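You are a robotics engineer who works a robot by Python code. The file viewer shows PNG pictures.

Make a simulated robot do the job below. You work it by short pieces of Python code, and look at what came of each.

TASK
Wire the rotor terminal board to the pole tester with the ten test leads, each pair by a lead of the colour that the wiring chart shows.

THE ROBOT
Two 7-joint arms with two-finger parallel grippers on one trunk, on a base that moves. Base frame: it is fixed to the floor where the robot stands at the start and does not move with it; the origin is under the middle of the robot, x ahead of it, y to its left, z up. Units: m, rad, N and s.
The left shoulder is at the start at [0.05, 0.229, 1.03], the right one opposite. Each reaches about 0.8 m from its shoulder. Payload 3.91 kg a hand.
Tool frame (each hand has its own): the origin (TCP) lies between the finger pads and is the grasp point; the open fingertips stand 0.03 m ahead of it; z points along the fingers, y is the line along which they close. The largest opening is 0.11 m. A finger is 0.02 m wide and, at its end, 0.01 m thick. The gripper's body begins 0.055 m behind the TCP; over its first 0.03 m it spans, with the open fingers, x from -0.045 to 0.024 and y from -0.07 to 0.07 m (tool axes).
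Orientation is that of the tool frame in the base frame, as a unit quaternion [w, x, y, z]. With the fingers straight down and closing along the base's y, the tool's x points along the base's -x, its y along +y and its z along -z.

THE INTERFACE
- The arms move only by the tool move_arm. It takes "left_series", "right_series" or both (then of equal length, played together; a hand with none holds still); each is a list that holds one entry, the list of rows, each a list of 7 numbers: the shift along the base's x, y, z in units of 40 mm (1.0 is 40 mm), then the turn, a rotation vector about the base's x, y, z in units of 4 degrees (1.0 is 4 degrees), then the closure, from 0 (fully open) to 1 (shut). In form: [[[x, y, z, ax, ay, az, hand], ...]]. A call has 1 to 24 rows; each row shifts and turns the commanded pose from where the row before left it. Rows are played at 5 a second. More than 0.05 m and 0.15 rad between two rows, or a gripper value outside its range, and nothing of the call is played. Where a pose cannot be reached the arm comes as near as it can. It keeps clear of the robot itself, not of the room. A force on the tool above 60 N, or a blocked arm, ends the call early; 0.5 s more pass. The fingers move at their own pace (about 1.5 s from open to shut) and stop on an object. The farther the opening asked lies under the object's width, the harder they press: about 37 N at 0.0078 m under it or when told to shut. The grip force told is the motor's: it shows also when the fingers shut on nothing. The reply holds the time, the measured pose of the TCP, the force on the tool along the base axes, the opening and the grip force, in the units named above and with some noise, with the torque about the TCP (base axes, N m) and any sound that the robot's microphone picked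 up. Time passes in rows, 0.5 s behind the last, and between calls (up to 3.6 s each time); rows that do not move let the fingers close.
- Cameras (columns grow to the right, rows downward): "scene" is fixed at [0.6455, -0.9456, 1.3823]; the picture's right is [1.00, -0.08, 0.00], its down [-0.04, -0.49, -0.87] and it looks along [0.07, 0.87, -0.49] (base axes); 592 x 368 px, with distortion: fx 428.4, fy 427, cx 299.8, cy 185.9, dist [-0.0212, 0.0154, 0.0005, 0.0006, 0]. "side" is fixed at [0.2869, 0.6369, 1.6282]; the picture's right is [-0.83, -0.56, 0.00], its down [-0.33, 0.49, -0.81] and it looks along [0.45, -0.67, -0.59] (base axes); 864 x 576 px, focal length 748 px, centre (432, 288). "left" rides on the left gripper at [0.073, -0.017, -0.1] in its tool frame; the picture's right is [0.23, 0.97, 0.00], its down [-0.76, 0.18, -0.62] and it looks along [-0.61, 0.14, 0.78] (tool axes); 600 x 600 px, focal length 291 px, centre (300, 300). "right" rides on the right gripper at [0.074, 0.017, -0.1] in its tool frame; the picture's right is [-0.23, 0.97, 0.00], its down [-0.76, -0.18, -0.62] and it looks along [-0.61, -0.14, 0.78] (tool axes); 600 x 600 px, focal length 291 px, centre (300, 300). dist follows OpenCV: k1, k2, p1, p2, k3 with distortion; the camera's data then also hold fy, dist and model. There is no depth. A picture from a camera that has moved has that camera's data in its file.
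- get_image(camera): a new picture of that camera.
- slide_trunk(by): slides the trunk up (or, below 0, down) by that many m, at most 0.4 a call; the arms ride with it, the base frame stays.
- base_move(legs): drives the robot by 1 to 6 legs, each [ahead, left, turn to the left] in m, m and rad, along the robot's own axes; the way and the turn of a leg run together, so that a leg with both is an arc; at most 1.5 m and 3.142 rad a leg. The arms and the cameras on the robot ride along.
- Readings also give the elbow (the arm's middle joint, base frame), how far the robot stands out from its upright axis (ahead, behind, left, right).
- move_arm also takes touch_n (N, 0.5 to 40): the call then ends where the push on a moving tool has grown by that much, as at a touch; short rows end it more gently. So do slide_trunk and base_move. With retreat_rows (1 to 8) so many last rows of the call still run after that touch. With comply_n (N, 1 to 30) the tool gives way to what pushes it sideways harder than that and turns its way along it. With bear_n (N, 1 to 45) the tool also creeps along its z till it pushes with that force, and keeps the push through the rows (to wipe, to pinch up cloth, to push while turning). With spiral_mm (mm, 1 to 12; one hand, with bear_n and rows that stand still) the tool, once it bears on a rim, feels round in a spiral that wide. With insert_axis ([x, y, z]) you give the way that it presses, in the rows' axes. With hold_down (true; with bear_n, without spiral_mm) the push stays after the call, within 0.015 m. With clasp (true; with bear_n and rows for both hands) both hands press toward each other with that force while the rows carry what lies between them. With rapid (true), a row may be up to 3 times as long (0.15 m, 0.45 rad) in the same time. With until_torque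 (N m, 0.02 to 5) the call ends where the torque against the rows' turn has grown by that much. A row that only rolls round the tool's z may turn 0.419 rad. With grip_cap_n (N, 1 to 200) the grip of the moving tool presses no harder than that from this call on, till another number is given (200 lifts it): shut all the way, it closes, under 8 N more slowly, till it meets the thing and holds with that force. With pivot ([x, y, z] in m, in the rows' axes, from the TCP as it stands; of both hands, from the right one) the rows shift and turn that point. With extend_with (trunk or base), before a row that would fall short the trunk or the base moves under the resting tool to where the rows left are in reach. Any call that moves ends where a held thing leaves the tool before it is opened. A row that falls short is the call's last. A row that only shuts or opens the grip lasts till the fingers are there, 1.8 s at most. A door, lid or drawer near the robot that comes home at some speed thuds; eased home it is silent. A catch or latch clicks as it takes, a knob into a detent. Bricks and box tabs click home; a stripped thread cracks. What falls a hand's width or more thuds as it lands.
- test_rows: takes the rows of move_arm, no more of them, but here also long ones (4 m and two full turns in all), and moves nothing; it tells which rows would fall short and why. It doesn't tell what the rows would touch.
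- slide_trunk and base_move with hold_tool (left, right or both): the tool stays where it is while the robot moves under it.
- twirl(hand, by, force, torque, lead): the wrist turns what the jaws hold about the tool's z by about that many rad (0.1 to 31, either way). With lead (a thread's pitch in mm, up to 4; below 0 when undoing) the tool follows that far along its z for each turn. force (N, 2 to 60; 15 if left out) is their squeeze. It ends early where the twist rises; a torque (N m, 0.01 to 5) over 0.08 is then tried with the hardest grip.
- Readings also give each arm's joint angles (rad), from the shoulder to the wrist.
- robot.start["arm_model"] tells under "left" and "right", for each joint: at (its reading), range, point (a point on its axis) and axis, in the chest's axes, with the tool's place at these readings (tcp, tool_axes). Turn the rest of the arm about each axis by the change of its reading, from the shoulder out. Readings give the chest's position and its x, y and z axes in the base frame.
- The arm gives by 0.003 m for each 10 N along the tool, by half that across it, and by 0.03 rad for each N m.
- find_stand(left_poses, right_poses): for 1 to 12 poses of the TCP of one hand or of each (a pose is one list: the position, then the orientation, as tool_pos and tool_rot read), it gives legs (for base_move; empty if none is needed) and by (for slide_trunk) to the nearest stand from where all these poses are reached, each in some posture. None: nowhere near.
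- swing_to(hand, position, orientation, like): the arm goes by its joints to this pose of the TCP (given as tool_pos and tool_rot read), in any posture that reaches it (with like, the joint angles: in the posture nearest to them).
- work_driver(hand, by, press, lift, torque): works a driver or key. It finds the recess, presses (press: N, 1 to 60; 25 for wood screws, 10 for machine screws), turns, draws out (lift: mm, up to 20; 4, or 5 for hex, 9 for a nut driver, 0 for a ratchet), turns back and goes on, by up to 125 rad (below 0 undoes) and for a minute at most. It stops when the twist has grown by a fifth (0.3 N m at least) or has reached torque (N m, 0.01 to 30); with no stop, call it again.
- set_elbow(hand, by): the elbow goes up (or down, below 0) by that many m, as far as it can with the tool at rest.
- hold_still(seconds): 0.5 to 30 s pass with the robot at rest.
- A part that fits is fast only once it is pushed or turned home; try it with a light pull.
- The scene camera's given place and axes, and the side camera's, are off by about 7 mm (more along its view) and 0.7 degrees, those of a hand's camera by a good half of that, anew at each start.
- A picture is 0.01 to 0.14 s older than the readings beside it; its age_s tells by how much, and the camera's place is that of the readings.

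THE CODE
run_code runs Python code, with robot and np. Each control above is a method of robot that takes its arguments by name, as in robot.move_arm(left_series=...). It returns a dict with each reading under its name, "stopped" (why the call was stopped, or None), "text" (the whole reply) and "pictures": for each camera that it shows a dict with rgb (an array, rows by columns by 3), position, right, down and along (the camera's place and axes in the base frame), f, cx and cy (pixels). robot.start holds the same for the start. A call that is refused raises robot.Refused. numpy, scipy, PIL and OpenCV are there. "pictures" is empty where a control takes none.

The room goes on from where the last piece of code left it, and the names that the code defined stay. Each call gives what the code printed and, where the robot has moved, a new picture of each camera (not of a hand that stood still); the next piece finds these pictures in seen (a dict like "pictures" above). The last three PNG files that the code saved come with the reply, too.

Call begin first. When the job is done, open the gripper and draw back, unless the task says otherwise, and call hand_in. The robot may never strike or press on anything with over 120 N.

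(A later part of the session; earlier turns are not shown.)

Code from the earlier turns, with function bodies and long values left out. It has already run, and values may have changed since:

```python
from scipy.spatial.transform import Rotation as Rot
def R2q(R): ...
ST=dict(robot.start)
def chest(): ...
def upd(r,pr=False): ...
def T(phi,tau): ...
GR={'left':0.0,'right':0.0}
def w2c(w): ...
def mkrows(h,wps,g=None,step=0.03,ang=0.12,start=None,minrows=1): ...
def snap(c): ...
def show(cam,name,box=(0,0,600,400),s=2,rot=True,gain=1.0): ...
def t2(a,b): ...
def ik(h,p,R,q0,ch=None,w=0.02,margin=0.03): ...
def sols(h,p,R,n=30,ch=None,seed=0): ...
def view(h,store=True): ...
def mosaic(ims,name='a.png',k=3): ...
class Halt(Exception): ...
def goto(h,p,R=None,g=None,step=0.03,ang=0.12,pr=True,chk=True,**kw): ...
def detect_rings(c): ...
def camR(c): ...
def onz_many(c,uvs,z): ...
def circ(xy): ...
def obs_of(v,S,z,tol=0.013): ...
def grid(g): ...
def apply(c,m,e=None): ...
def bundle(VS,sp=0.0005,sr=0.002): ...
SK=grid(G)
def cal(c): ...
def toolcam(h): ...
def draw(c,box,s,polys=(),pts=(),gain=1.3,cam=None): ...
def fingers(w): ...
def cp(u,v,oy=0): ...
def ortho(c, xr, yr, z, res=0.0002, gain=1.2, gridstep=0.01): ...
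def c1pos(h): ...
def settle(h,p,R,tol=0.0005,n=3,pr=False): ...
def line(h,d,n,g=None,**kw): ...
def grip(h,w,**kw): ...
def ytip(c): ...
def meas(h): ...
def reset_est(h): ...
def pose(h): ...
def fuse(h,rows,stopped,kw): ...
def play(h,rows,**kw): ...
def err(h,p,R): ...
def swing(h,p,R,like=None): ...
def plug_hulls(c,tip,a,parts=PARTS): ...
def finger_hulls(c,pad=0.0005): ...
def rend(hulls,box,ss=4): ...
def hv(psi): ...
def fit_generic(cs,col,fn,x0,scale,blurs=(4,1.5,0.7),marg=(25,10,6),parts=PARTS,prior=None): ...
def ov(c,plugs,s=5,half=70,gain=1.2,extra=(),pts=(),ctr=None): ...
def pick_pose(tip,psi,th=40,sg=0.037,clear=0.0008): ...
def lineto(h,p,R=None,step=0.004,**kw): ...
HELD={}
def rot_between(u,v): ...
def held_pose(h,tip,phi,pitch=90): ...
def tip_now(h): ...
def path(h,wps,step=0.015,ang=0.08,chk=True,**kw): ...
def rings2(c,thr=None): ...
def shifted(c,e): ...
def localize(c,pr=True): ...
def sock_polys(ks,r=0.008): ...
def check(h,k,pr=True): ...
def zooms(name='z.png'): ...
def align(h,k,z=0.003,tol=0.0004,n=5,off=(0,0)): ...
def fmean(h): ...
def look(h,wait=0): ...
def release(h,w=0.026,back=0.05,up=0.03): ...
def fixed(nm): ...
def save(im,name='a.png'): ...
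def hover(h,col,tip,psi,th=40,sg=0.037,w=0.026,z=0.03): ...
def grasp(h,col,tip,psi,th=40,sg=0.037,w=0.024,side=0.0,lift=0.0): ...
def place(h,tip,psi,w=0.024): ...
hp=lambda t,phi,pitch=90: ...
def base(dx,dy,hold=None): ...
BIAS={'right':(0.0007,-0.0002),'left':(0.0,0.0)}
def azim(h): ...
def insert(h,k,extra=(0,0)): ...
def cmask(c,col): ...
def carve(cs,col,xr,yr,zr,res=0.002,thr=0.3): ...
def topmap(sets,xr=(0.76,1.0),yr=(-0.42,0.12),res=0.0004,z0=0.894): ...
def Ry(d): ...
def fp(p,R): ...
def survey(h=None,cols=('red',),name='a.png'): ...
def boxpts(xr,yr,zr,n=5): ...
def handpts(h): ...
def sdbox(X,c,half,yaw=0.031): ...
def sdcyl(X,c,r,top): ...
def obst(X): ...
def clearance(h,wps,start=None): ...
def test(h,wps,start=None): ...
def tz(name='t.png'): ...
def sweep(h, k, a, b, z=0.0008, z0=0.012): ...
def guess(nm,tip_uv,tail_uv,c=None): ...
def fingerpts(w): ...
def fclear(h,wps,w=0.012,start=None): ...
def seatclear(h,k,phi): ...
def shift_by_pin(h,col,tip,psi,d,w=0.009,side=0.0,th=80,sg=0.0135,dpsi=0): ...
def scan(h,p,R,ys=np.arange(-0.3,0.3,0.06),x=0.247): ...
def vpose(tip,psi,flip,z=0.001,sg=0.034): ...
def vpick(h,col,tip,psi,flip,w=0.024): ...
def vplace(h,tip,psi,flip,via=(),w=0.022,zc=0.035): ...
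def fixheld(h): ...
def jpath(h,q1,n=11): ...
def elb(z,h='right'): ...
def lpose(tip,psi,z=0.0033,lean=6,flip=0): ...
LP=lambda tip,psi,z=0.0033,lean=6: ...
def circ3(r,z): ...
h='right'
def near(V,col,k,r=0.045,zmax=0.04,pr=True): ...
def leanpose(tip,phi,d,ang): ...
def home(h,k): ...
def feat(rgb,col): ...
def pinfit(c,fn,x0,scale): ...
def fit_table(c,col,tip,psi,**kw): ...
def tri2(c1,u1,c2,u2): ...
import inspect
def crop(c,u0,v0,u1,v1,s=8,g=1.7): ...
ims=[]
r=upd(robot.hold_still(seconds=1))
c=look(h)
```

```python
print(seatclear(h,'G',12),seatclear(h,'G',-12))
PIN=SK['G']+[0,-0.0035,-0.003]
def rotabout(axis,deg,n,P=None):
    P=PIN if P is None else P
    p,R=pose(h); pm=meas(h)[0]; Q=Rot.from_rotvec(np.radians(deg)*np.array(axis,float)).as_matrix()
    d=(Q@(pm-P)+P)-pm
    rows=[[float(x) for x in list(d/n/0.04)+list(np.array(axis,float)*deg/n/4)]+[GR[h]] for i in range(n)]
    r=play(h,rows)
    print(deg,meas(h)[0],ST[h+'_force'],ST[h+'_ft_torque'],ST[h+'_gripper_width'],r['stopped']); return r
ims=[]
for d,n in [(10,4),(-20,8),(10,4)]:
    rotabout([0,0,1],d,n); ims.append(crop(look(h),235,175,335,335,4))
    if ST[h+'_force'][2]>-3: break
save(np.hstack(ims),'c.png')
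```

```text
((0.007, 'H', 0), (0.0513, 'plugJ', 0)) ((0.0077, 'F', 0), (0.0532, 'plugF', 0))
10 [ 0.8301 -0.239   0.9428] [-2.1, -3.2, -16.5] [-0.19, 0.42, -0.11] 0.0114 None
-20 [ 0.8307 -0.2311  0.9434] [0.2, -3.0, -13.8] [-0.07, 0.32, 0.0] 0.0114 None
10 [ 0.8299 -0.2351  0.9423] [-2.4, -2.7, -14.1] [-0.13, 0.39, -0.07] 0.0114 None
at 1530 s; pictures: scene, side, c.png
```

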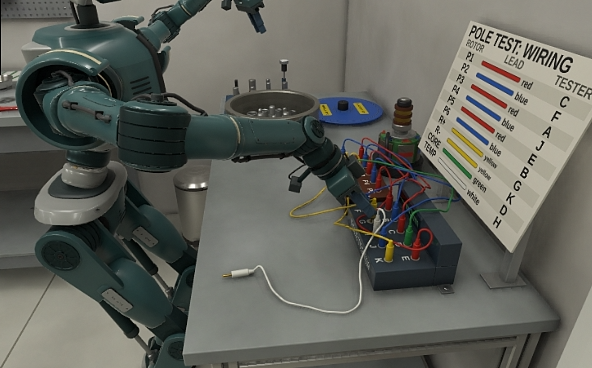

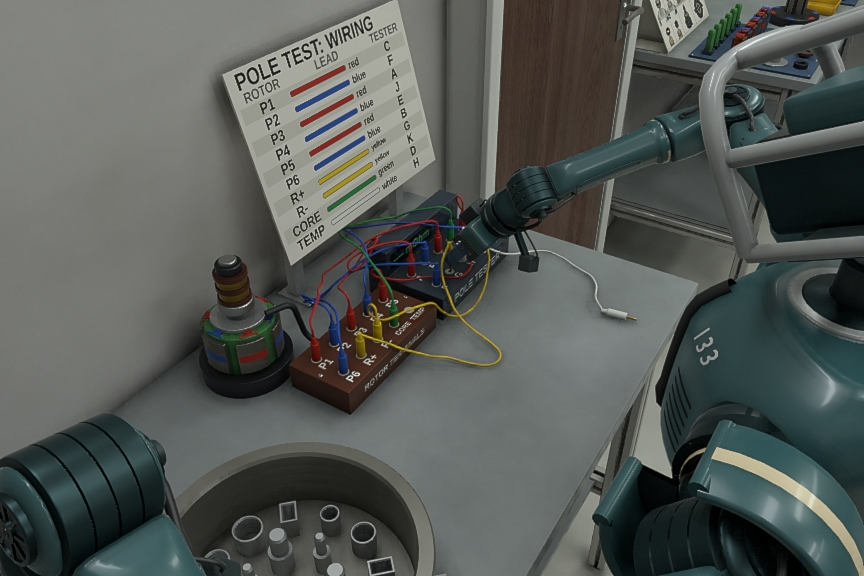

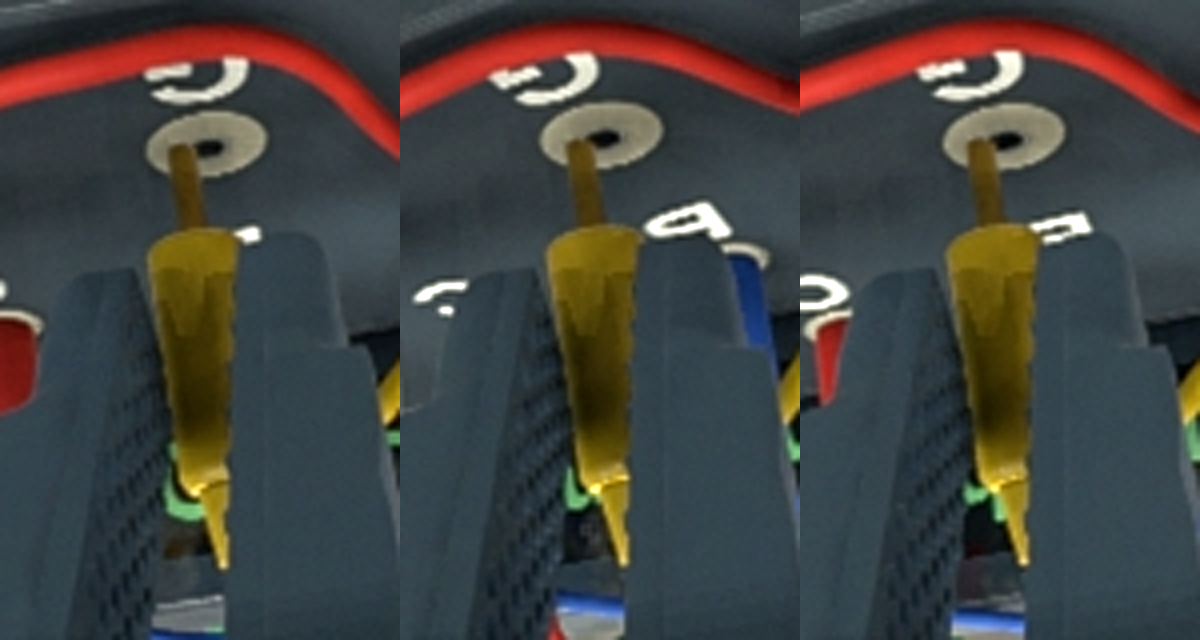

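```python
ims=[crop(c,255,195,315,265,8),crop(look(h),255,195,315,265,8)]
for rep in range(2):
    for d,n in [(12,4),(-24,8),(12,4)]:
        rotabout([0,0,1],d,n)
    ims.append(crop(look(h),255,195,315,265,8))
    if ST[h+'_force'][2]>-3: break
save(np.hstack(ims),'c.png')
```

```text
12 [ 0.8305 -0.2385  0.9439] [-1.6, -3.5, -15.5] [-0.15, 0.36, -0.11] 0.0114 None
-24 [ 0.8311 -0.2309  0.9436] [0.1, -5.1, -15.7] [-0.17, 0.26, 0.0] 0.0114 None
12 [ 0.8294 -0.2352  0.9439] [-1.4, -3.9, -13.0] [-0.15, 0.29, -0.09] 0.0115 None
12 [ 0.8295 -0.2388  0.9439] [-2.5, -3.3, -13.1] [-0.19, 0.35, -0.09] 0.0114 None
-24 [ 0.8316 -0.2311  0.945 ] [-1.7, -5.2, -12.0] [-0.17, 0.24, -0.07] 0.0114 None
12 [ 0.8306 -0.2348  0.9458] [0.4, -3.5, -13.7] [-0.13, 0.28, -0.13] 0.0115 None
at 1539 s; pictures: scene, side, c.png
```

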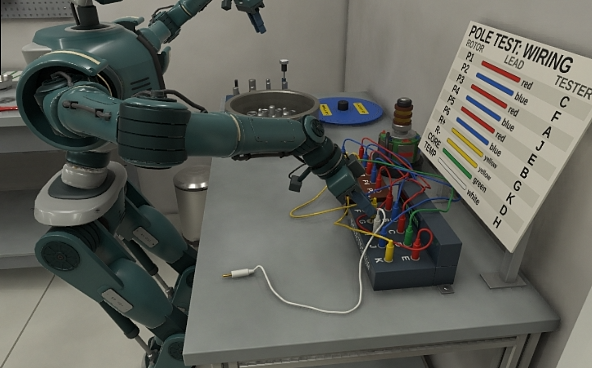

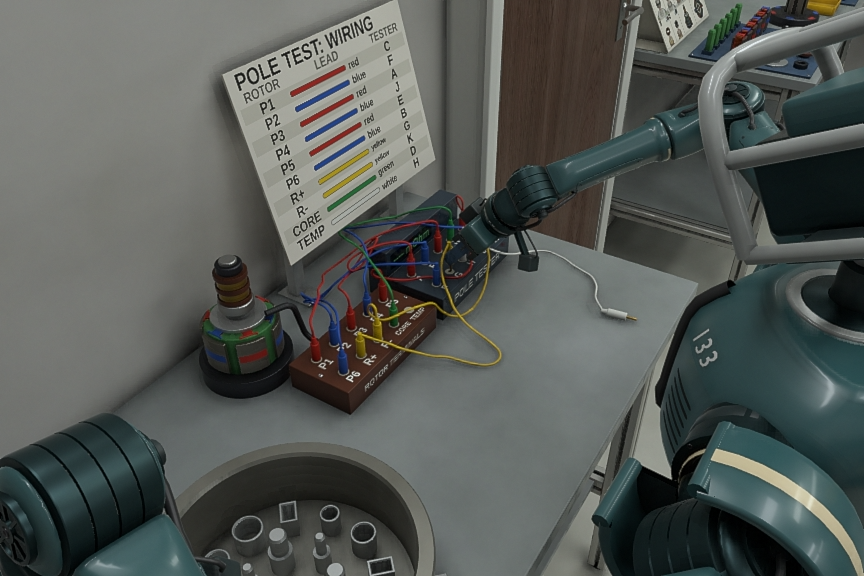

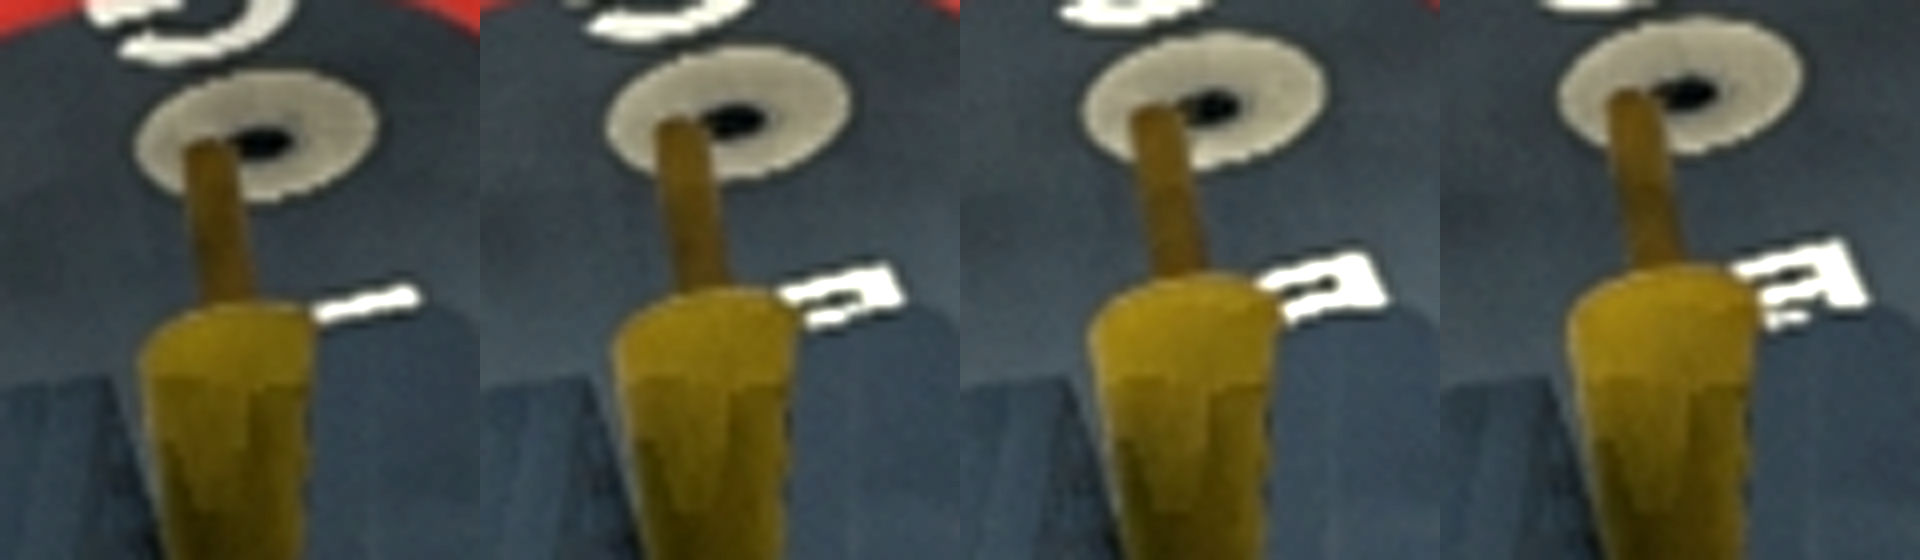

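```python
def st(tag=''):
    print(tag,'cmd',pose(h)[0],'meas',meas(h)[0],'F',ST[h+'_force'],'T',ST[h+'_ft_torque'],'w',ST[h+'_gripper_width'])
line(h,[0,0,-0.003],2); st()
ims=[crop(look(h),255,190,315,260,6)]
for i in range(5):
    line(h,[0,0.0015,0],2); st(i); ims.append(crop(look(h),255,190,315,260,6))
    if ST[h+'_force'][1]<-12 or (i>0 and ST[h+'_force'][1]>-2): break
save(np.hstack(ims[-5:]),'c.png')
```

```text
cmd [ 0.8281 -0.232   0.9447] meas [ 0.8303 -0.2348  0.9457] F [-1.3, -4.6, -7.3] T [-0.22, 0.25, -0.09] w 0.0114
0 cmd [ 0.8281 -0.2305  0.9447] meas [ 0.8303 -0.2346  0.9456] F [-2.1, -4.9, -8.5] T [-0.25, 0.21, -0.13] w 0.0115
1 cmd [ 0.8281 -0.229   0.9447] meas [ 0.8303 -0.2343  0.9457] F [-2.5, -8.9, -7.2] T [-0.39, 0.27, -0.19] w 0.0115
2 cmd [ 0.8281 -0.2275  0.9447] meas [ 0.8296 -0.2342  0.9453] F [-0.1, -10.4, -6.0] T [-0.51, 0.16, -0.24] w 0.0115
3 cmd [ 0.8281 -0.226   0.9447] meas [ 0.8295 -0.2337  0.9453] F [-1.4, -13.3, -6.3] T [-0.59, 0.18, -0.23] w 0.0115
at 1541 s; pictures: scene, side, c.png
```

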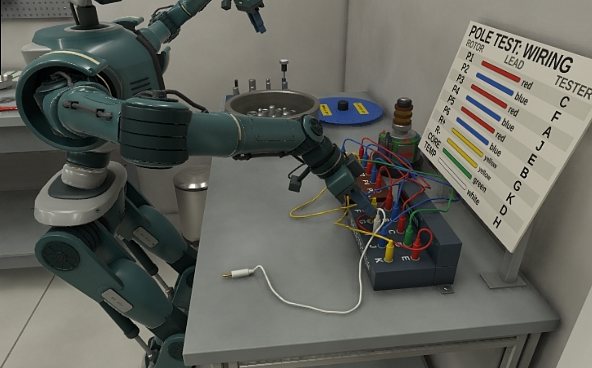

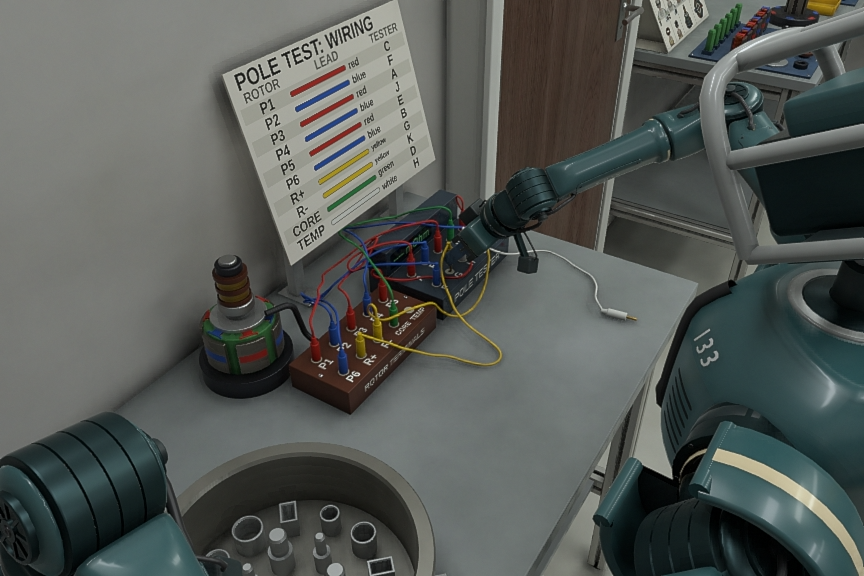

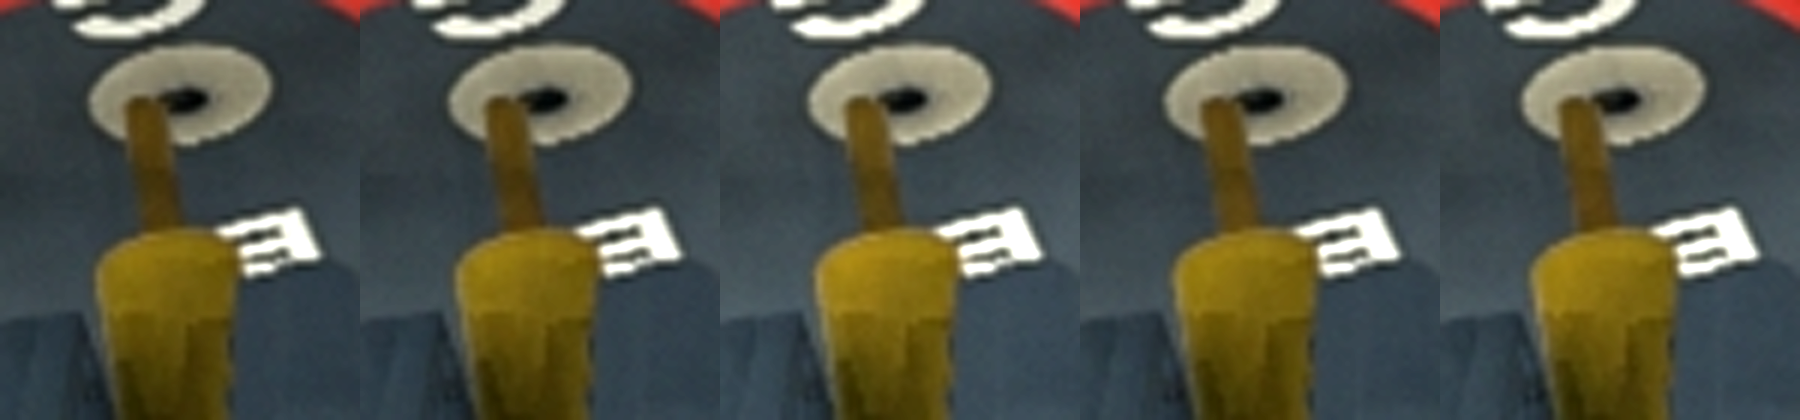

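```python
for ph in (20,-20):
    Wp=[held_pose(h,SK['G']+[0,-0.002,-0.004],ph)]
    print(ph,fclear(h,Wp,0.012,held_pose(h,SK['G']+[0,0,0],ph)),clearance(h,Wp,held_pose(h,SK['G']+[0,0,0],ph)))
line(h,[0,0,0.003],2); st()
ims=[crop(look(h),255,190,315,260,6)]
free=False
for rep in range(2):
    for d,n in [(18,6),(-36,12),(18,6)]:
        rotabout([0,0,1],d,n)
        if np.linalg.norm(ST[h+'_force'])<4: free=True
        if free and abs(d)==18 and d>0 and abs(azim(h))<3: break
    ims.append(crop(look(h),255,190,315,260,6))
    if free: break
st(); save(np.hstack(ims),'c.png')
```

```text
20 (0.0128, 'H', 0) (0.0543, 'plugJ', 0)
-20 (0.0155, 'F', 0) (0.0599, 'plugF', 0)
 cmd [ 0.8281 -0.226   0.9477] meas [ 0.8306 -0.2336  0.9454] F [-1.9, -12.8, -10.4] T [-0.58, 0.3, -0.25] w 0.0116
18 [ 0.8303 -0.2386  0.9456] [-2.0, -11.4, -7.9] [-0.63, 0.23, -0.24] 0.012 None
-36 [ 0.8311 -0.2211  0.9479] [0.8, -0.5, 2.1] [-0.04, -0.09, 0.0] 0.0116 None
18 [ 0.8255 -0.2267  0.9486] [0.9, -0.4, 2.8] [-0.01, -0.09, 0.0] 0.0116 None
 cmd [ 0.8265 -0.2269  0.9481] meas [ 0.8255 -0.2267  0.9486] F [0.9, -0.4, 2.8] T [-0.01, -0.09, 0.0] w 0.0116
at 1548 s; pictures: scene, right, side, c.png
```

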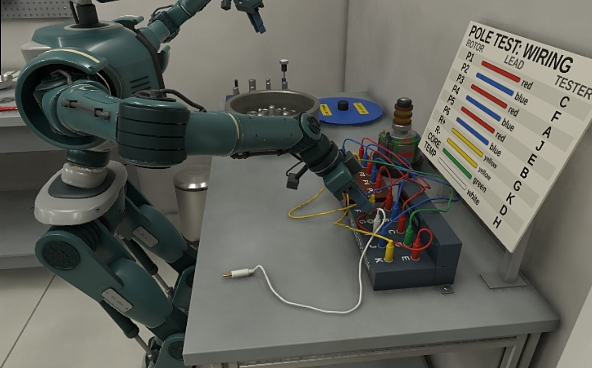

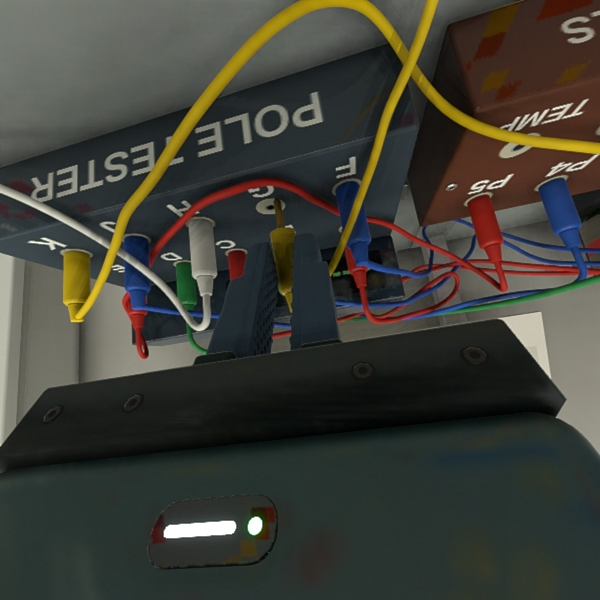

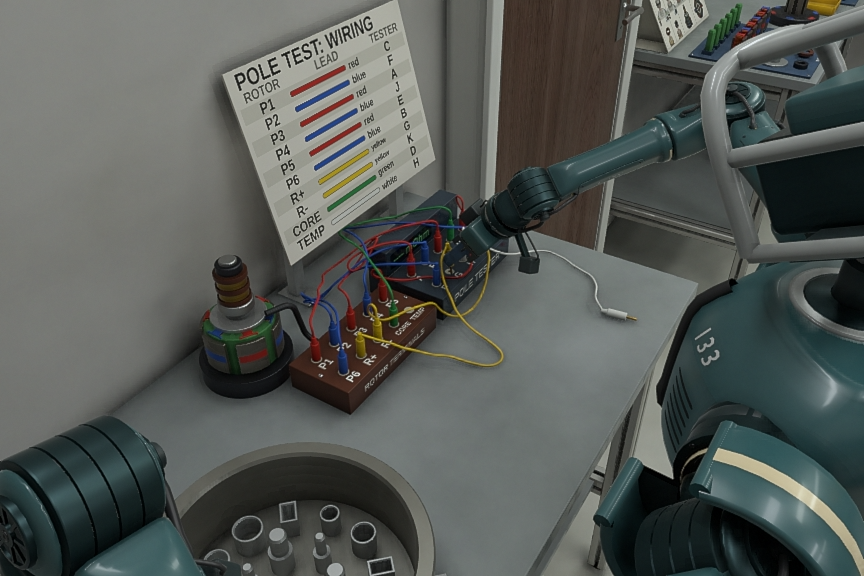

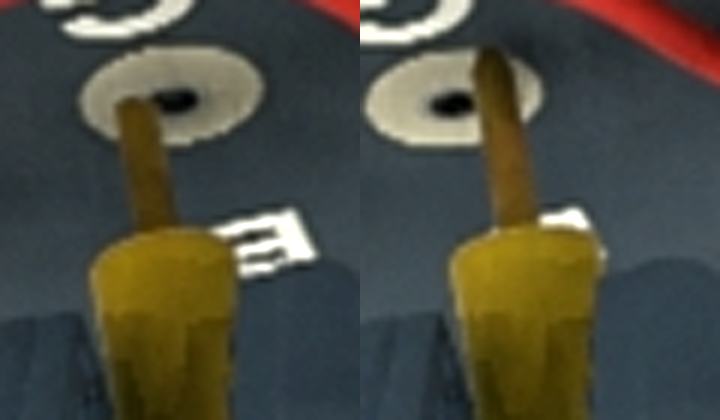

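```python
line(h,[0,0,0.06],12); st()
p,R=pose(h)
path(h,[(np.array([0.74,-0.235,1.03]),R)],step=0.01,touch_n=3)
c=look(h,0.5); H=HELD[h]; t=c['tp']+c['tR']@H['tip']; a=c['tR']@H['a']
s1=fixed('scene'); s2=fixed('side')
save(np.hstack([ov(c,[(t,a)],s=4,half=80),ov(s1,[(t,a)],s=10,half=32,gain=1.3),ov(s2,[(t,a)],s=8,half=40,gain=1.3)]),'c.png')
```

```text
cmd [ 0.8262 -0.2266  1.0081] meas [ 0.8255 -0.2259  1.0079] F [1.0, 0.1, 0.5] T [-0.04, 0.01, 0.0] w 0.0116
right at [ 0.7397 -0.2349  1.0298] q [2.014, 1.147, -1.984, 2.155, -2.054, 1.114, -1.997] F [0.0, 0.2, -0.8] w 0.0115
at 1556 s; pictures: scene, right, side, c.png
```

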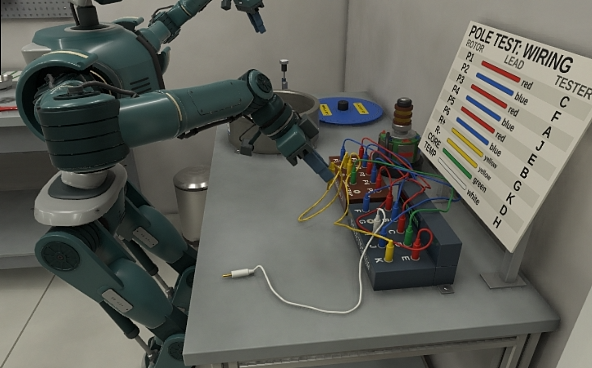

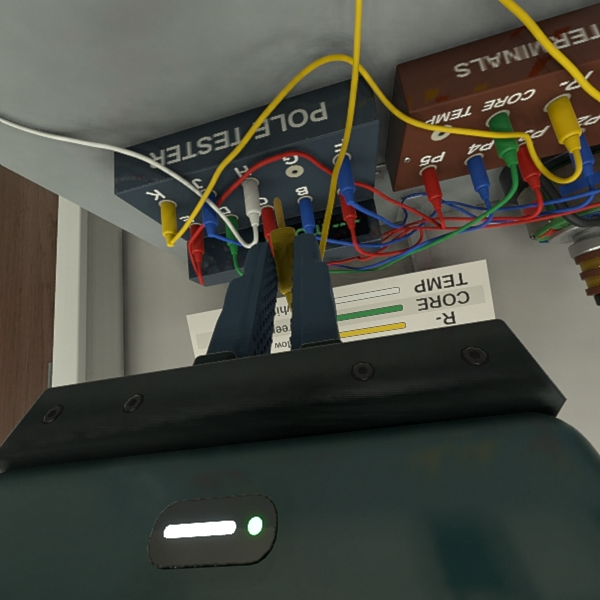

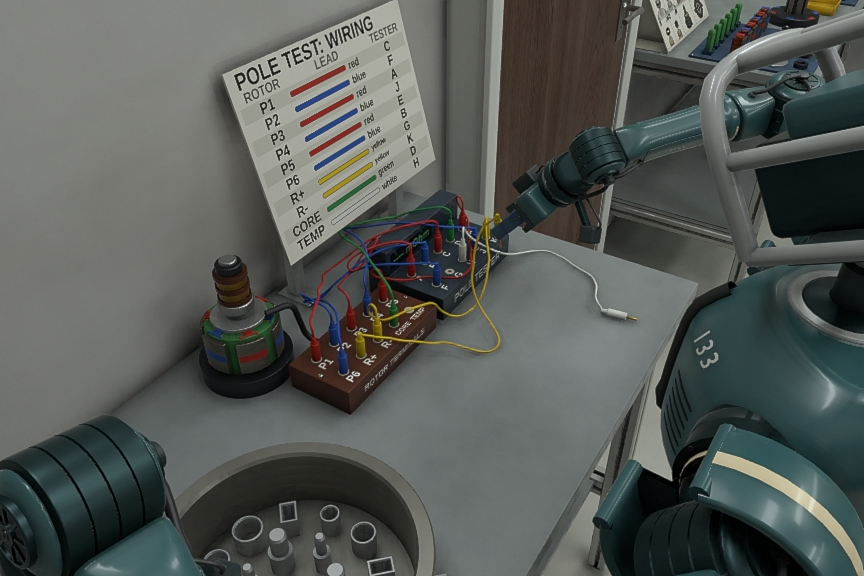

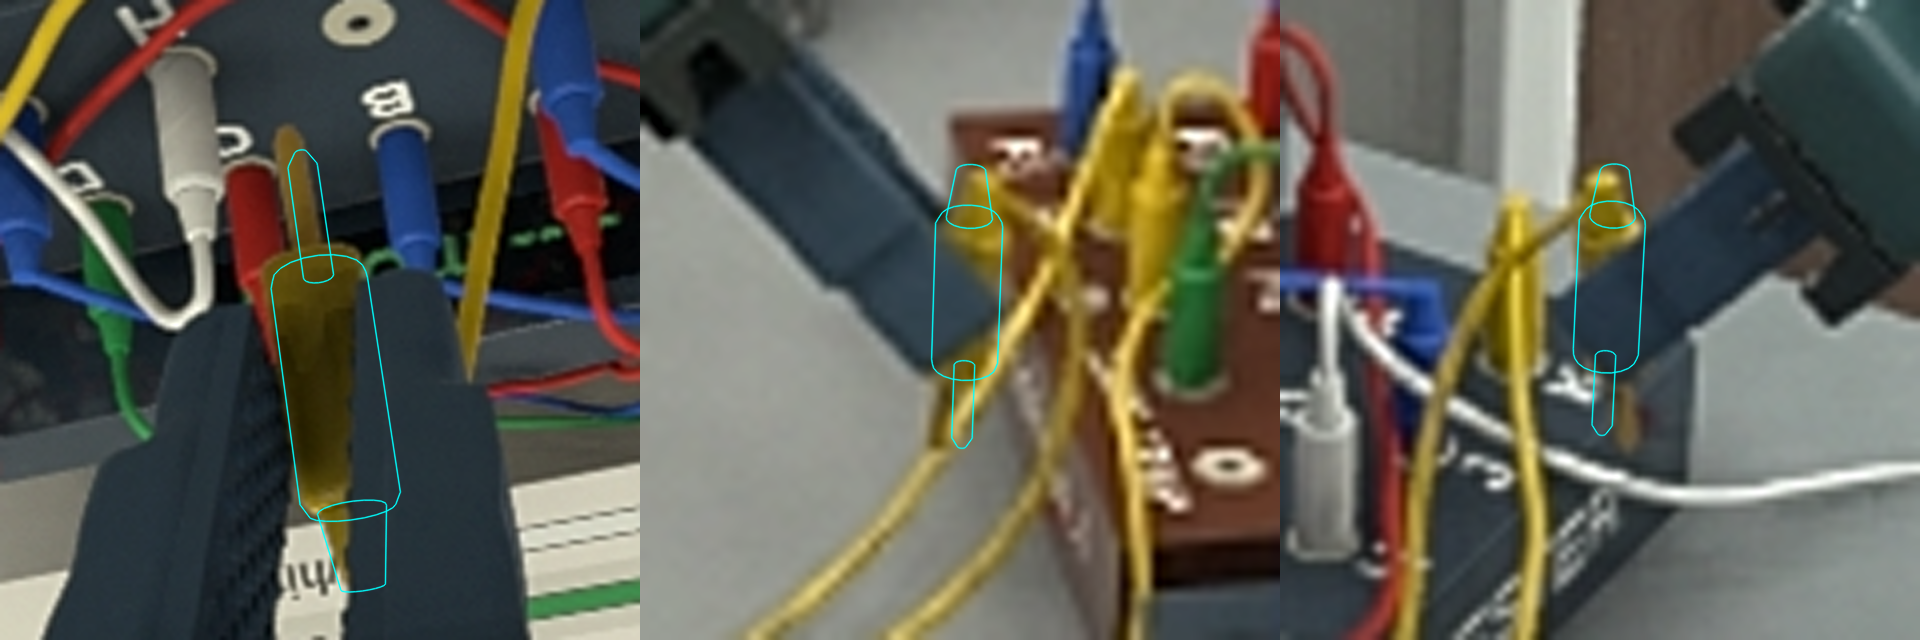

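```python
W=[hp([0.66,-0.18,1.03],8,55),hp([0.58,-0.14,0.97],14,20),hp([0.55,-0.12,0.90],16,0)]
print(test(h,W))
path(h,W,step=0.012)
print(ST[h+'_elbow'])
```

```text
every row is in reach
right at [ 0.6021 -0.1056  0.9206] q [1.656, 0.394, -2.039, 1.499, -0.859, 1.794, -2.419] F [0.6, 0.7, 0.2] w 0.0115
[0.5892, -0.2959, 1.1652]
at 1562 s; pictures: scene, right, side
```

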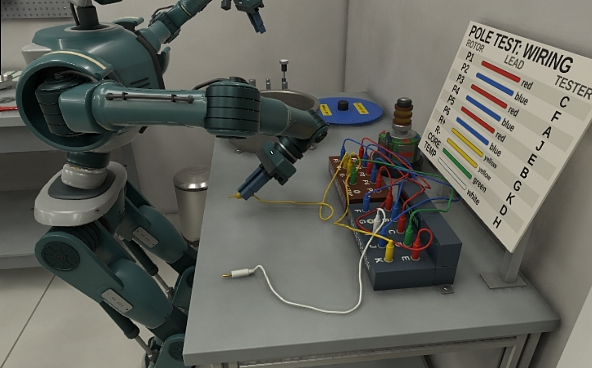

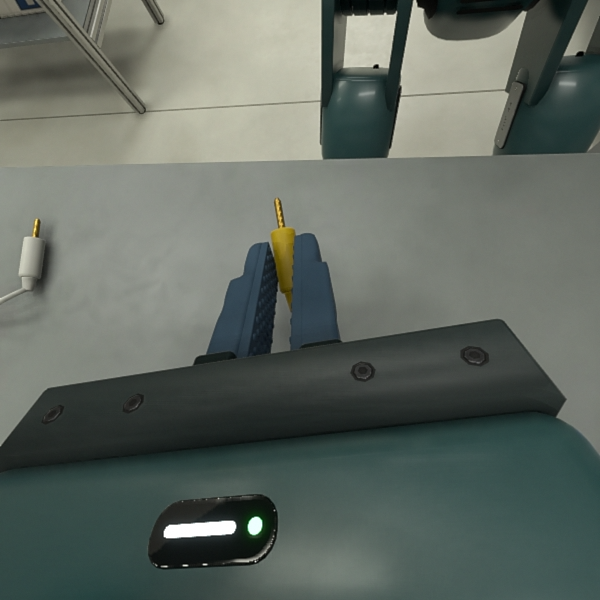

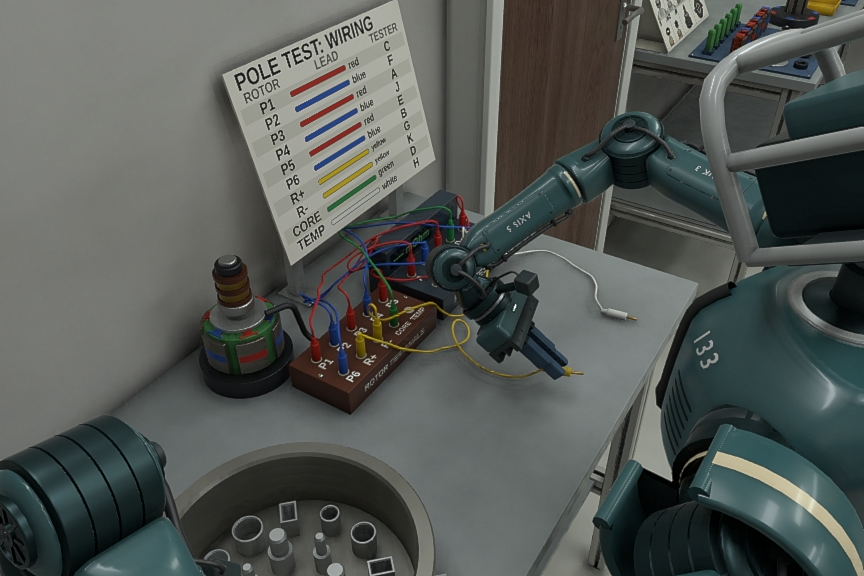

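```python
place(h,[0.55,-0.12],196); st()
line(h,[0,0,0.02],4)
tip,psi,im=hover(h,'yellow',np.array([0.549,-0.12]),196); save(im)
```

```text
right at [ 0.6021 -0.1056  0.8895] q [1.625, 0.361, -2.082, 1.463, -0.876, 1.759, -2.454] F [0.0, 0.7, -0.1] w 0.0115
 cmd [ 0.602  -0.1054  0.8782] meas [ 0.602  -0.1042  0.879 ] F [0.7, -0.4, -0.1] T [-0.01, -0.03, -0.02] w 0.0235
plug [ 0.547  -0.1151  0.8558] 195.9 q 0.043
at 1568 s; pictures: scene, right, side, a.png
```

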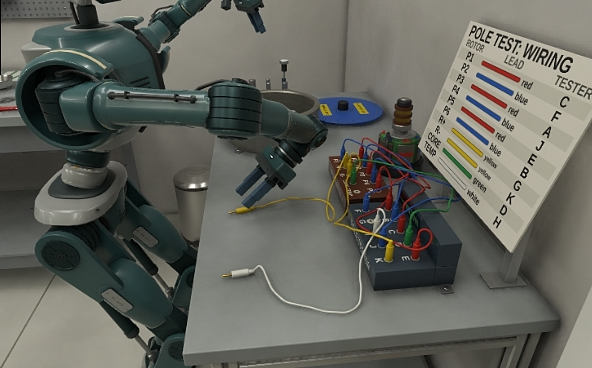

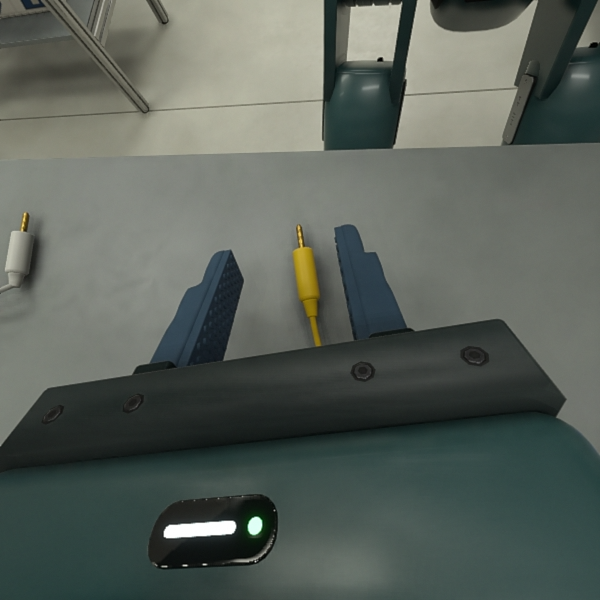

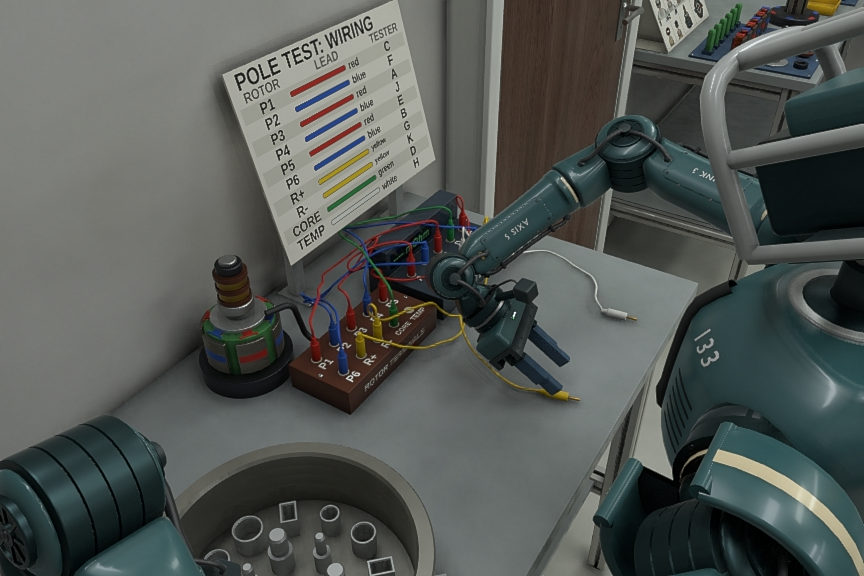

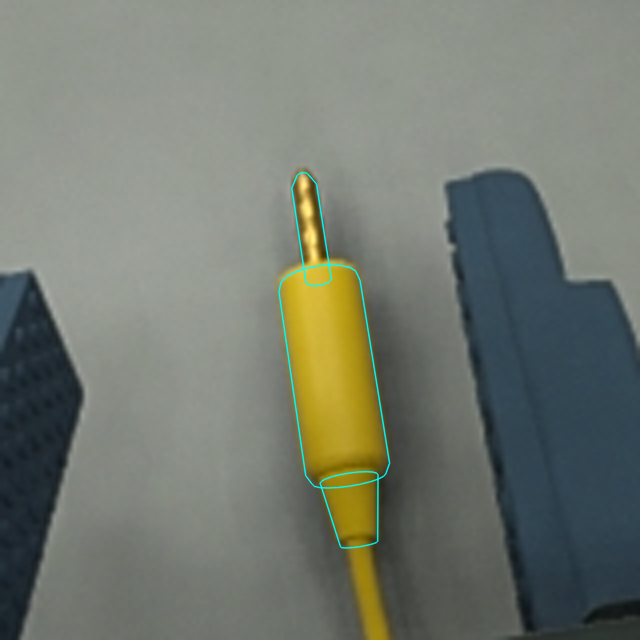

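```python
im=grasp(h,'yellow',tip,psi,lift=0.05); fixheld(h); k='G'; save(im)
print(HELD[h], azim(h))
W=[hp([0.58,-0.14,0.97],14,20),hp([0.66,-0.20,1.02],8,55),hp([0.74,-0.25,1.0],0,90)]
path(h,W,step=0.012)
print(BIAS)
tz()
```

```text
held {'tip': array([0.0178, 0.0002, 0.0547]), 'a': array([0.6428, 0.0136, 0.7659]), 'col': 'yellow'} w 0.0114 q 0.008 c1 height 0.9 F [0.2, -0.3, -0.3]
{'tip': array([0.0178, 0.0002, 0.0547]), 'a': array([0.6429, 0.    , 0.766 ]), 'col': 'yellow'} -164.6285191711732
right at [ 0.7186 -0.2504  1.0538] q [2.08, 1.243, -1.955, 2.218, -1.986, 1.173, -2.065] F [0.1, 0.3, 0.3] w 0.0113
{'right': (0.001, -0.0003), 'left': (0.0, 0.0)}
at 1581 s; pictures: scene, right, side, a.png, t.png
```

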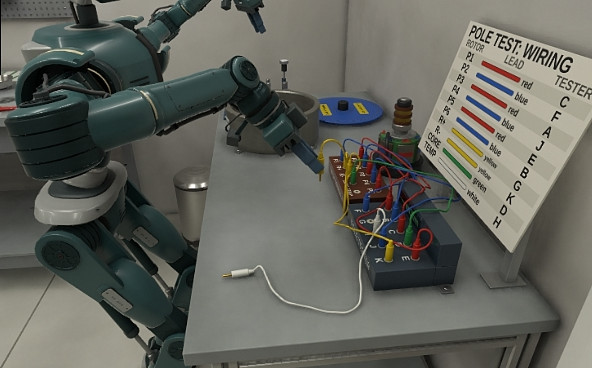

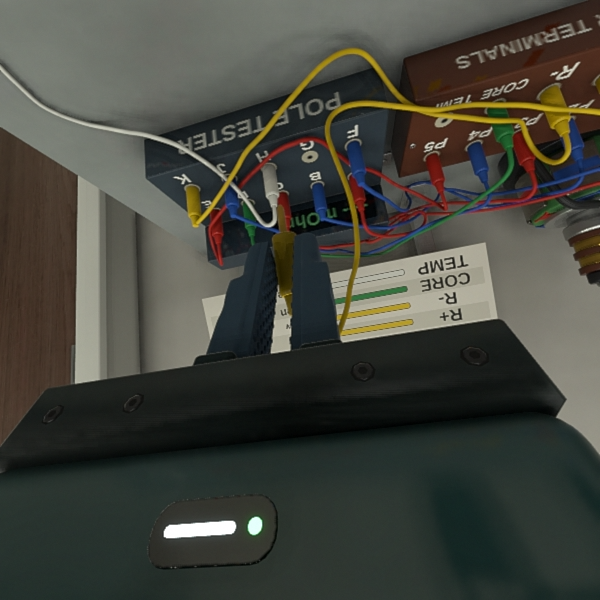

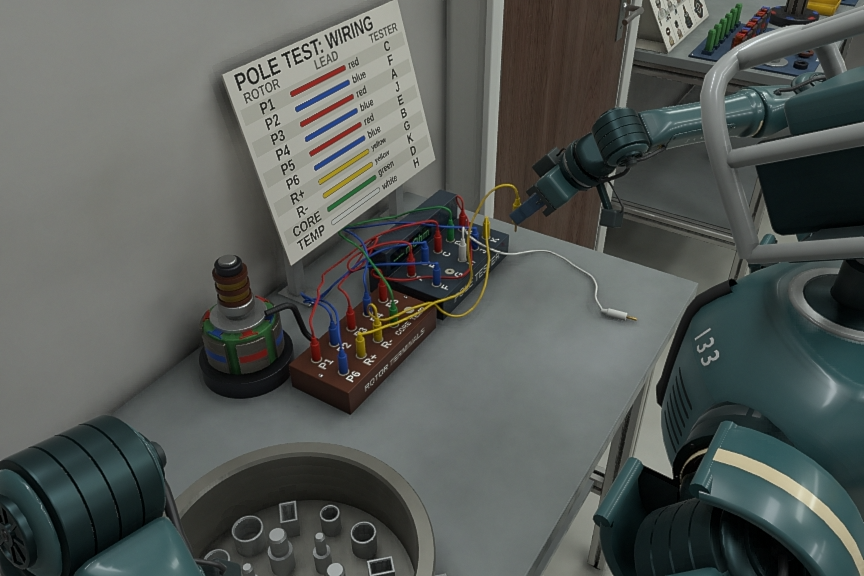

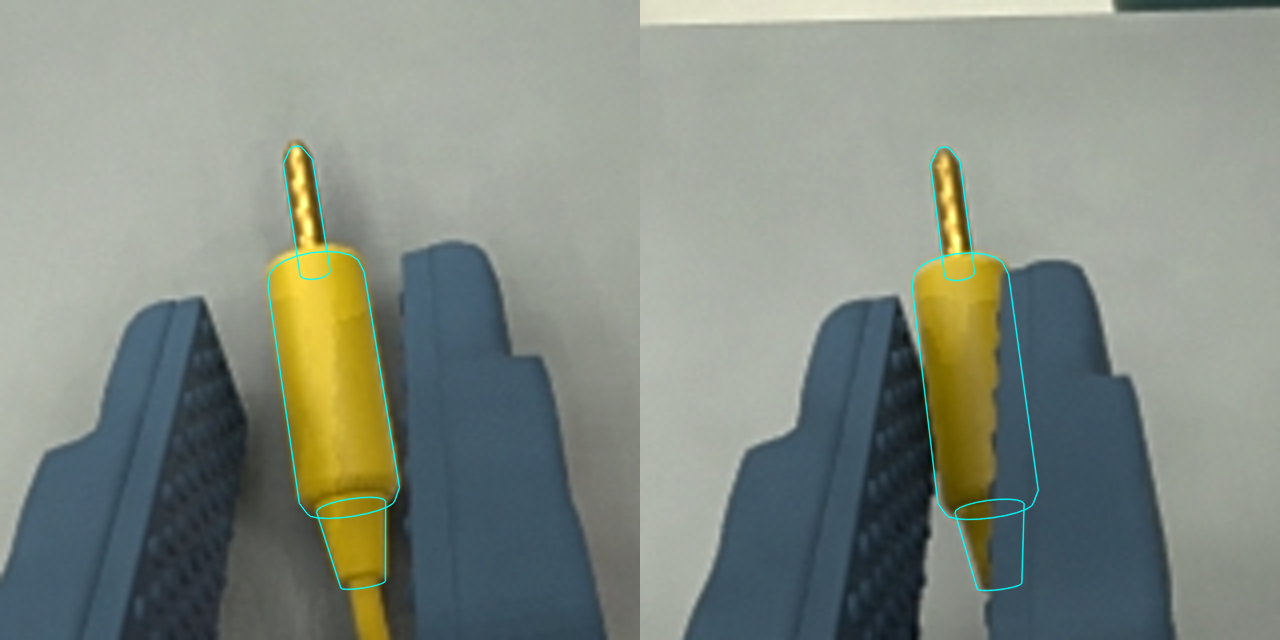

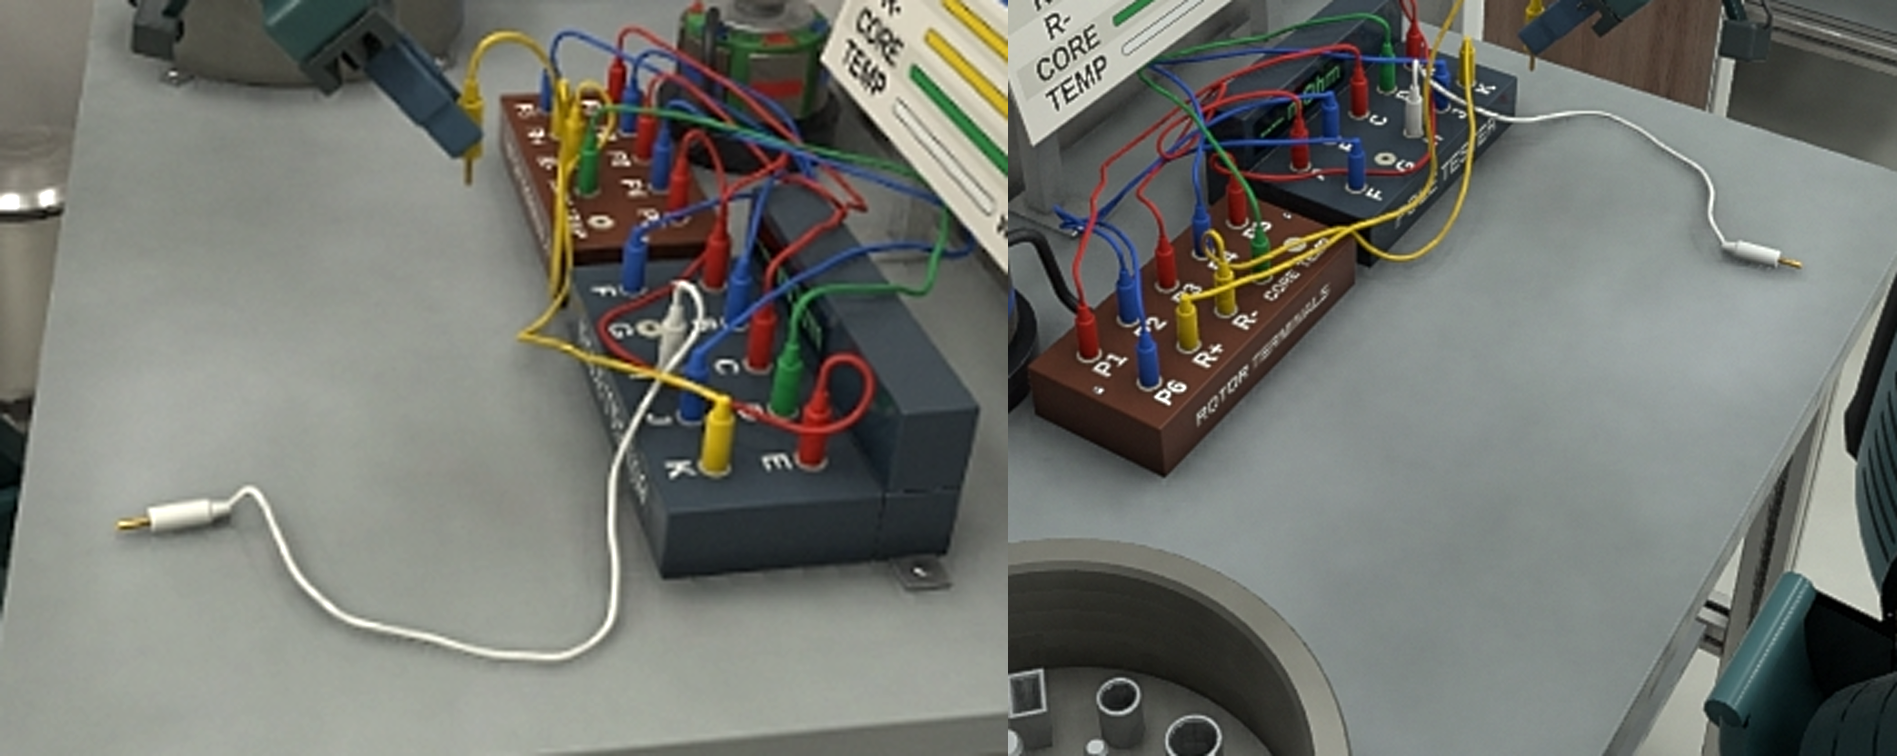

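```python
W=[hp([0.70,-0.24,0.96],0,90),hp([0.69,-0.23,0.90],0,90)]
print(test(h,W))
path(h,W,step=0.01,touch_n=3)
print(ST[h+'_elbow'])
tz()
```

```text
every row is in reach
right at [ 0.6679 -0.2303  0.9533] q [1.868, 1.274, -2.114, 2.409, -2.414, 1.108, -1.758] F [0.2, 0.3, -0.5] w 0.0113
[0.4016, -0.4867, 1.1724]
at 1586 s; pictures: scene, right, side, t.png
```

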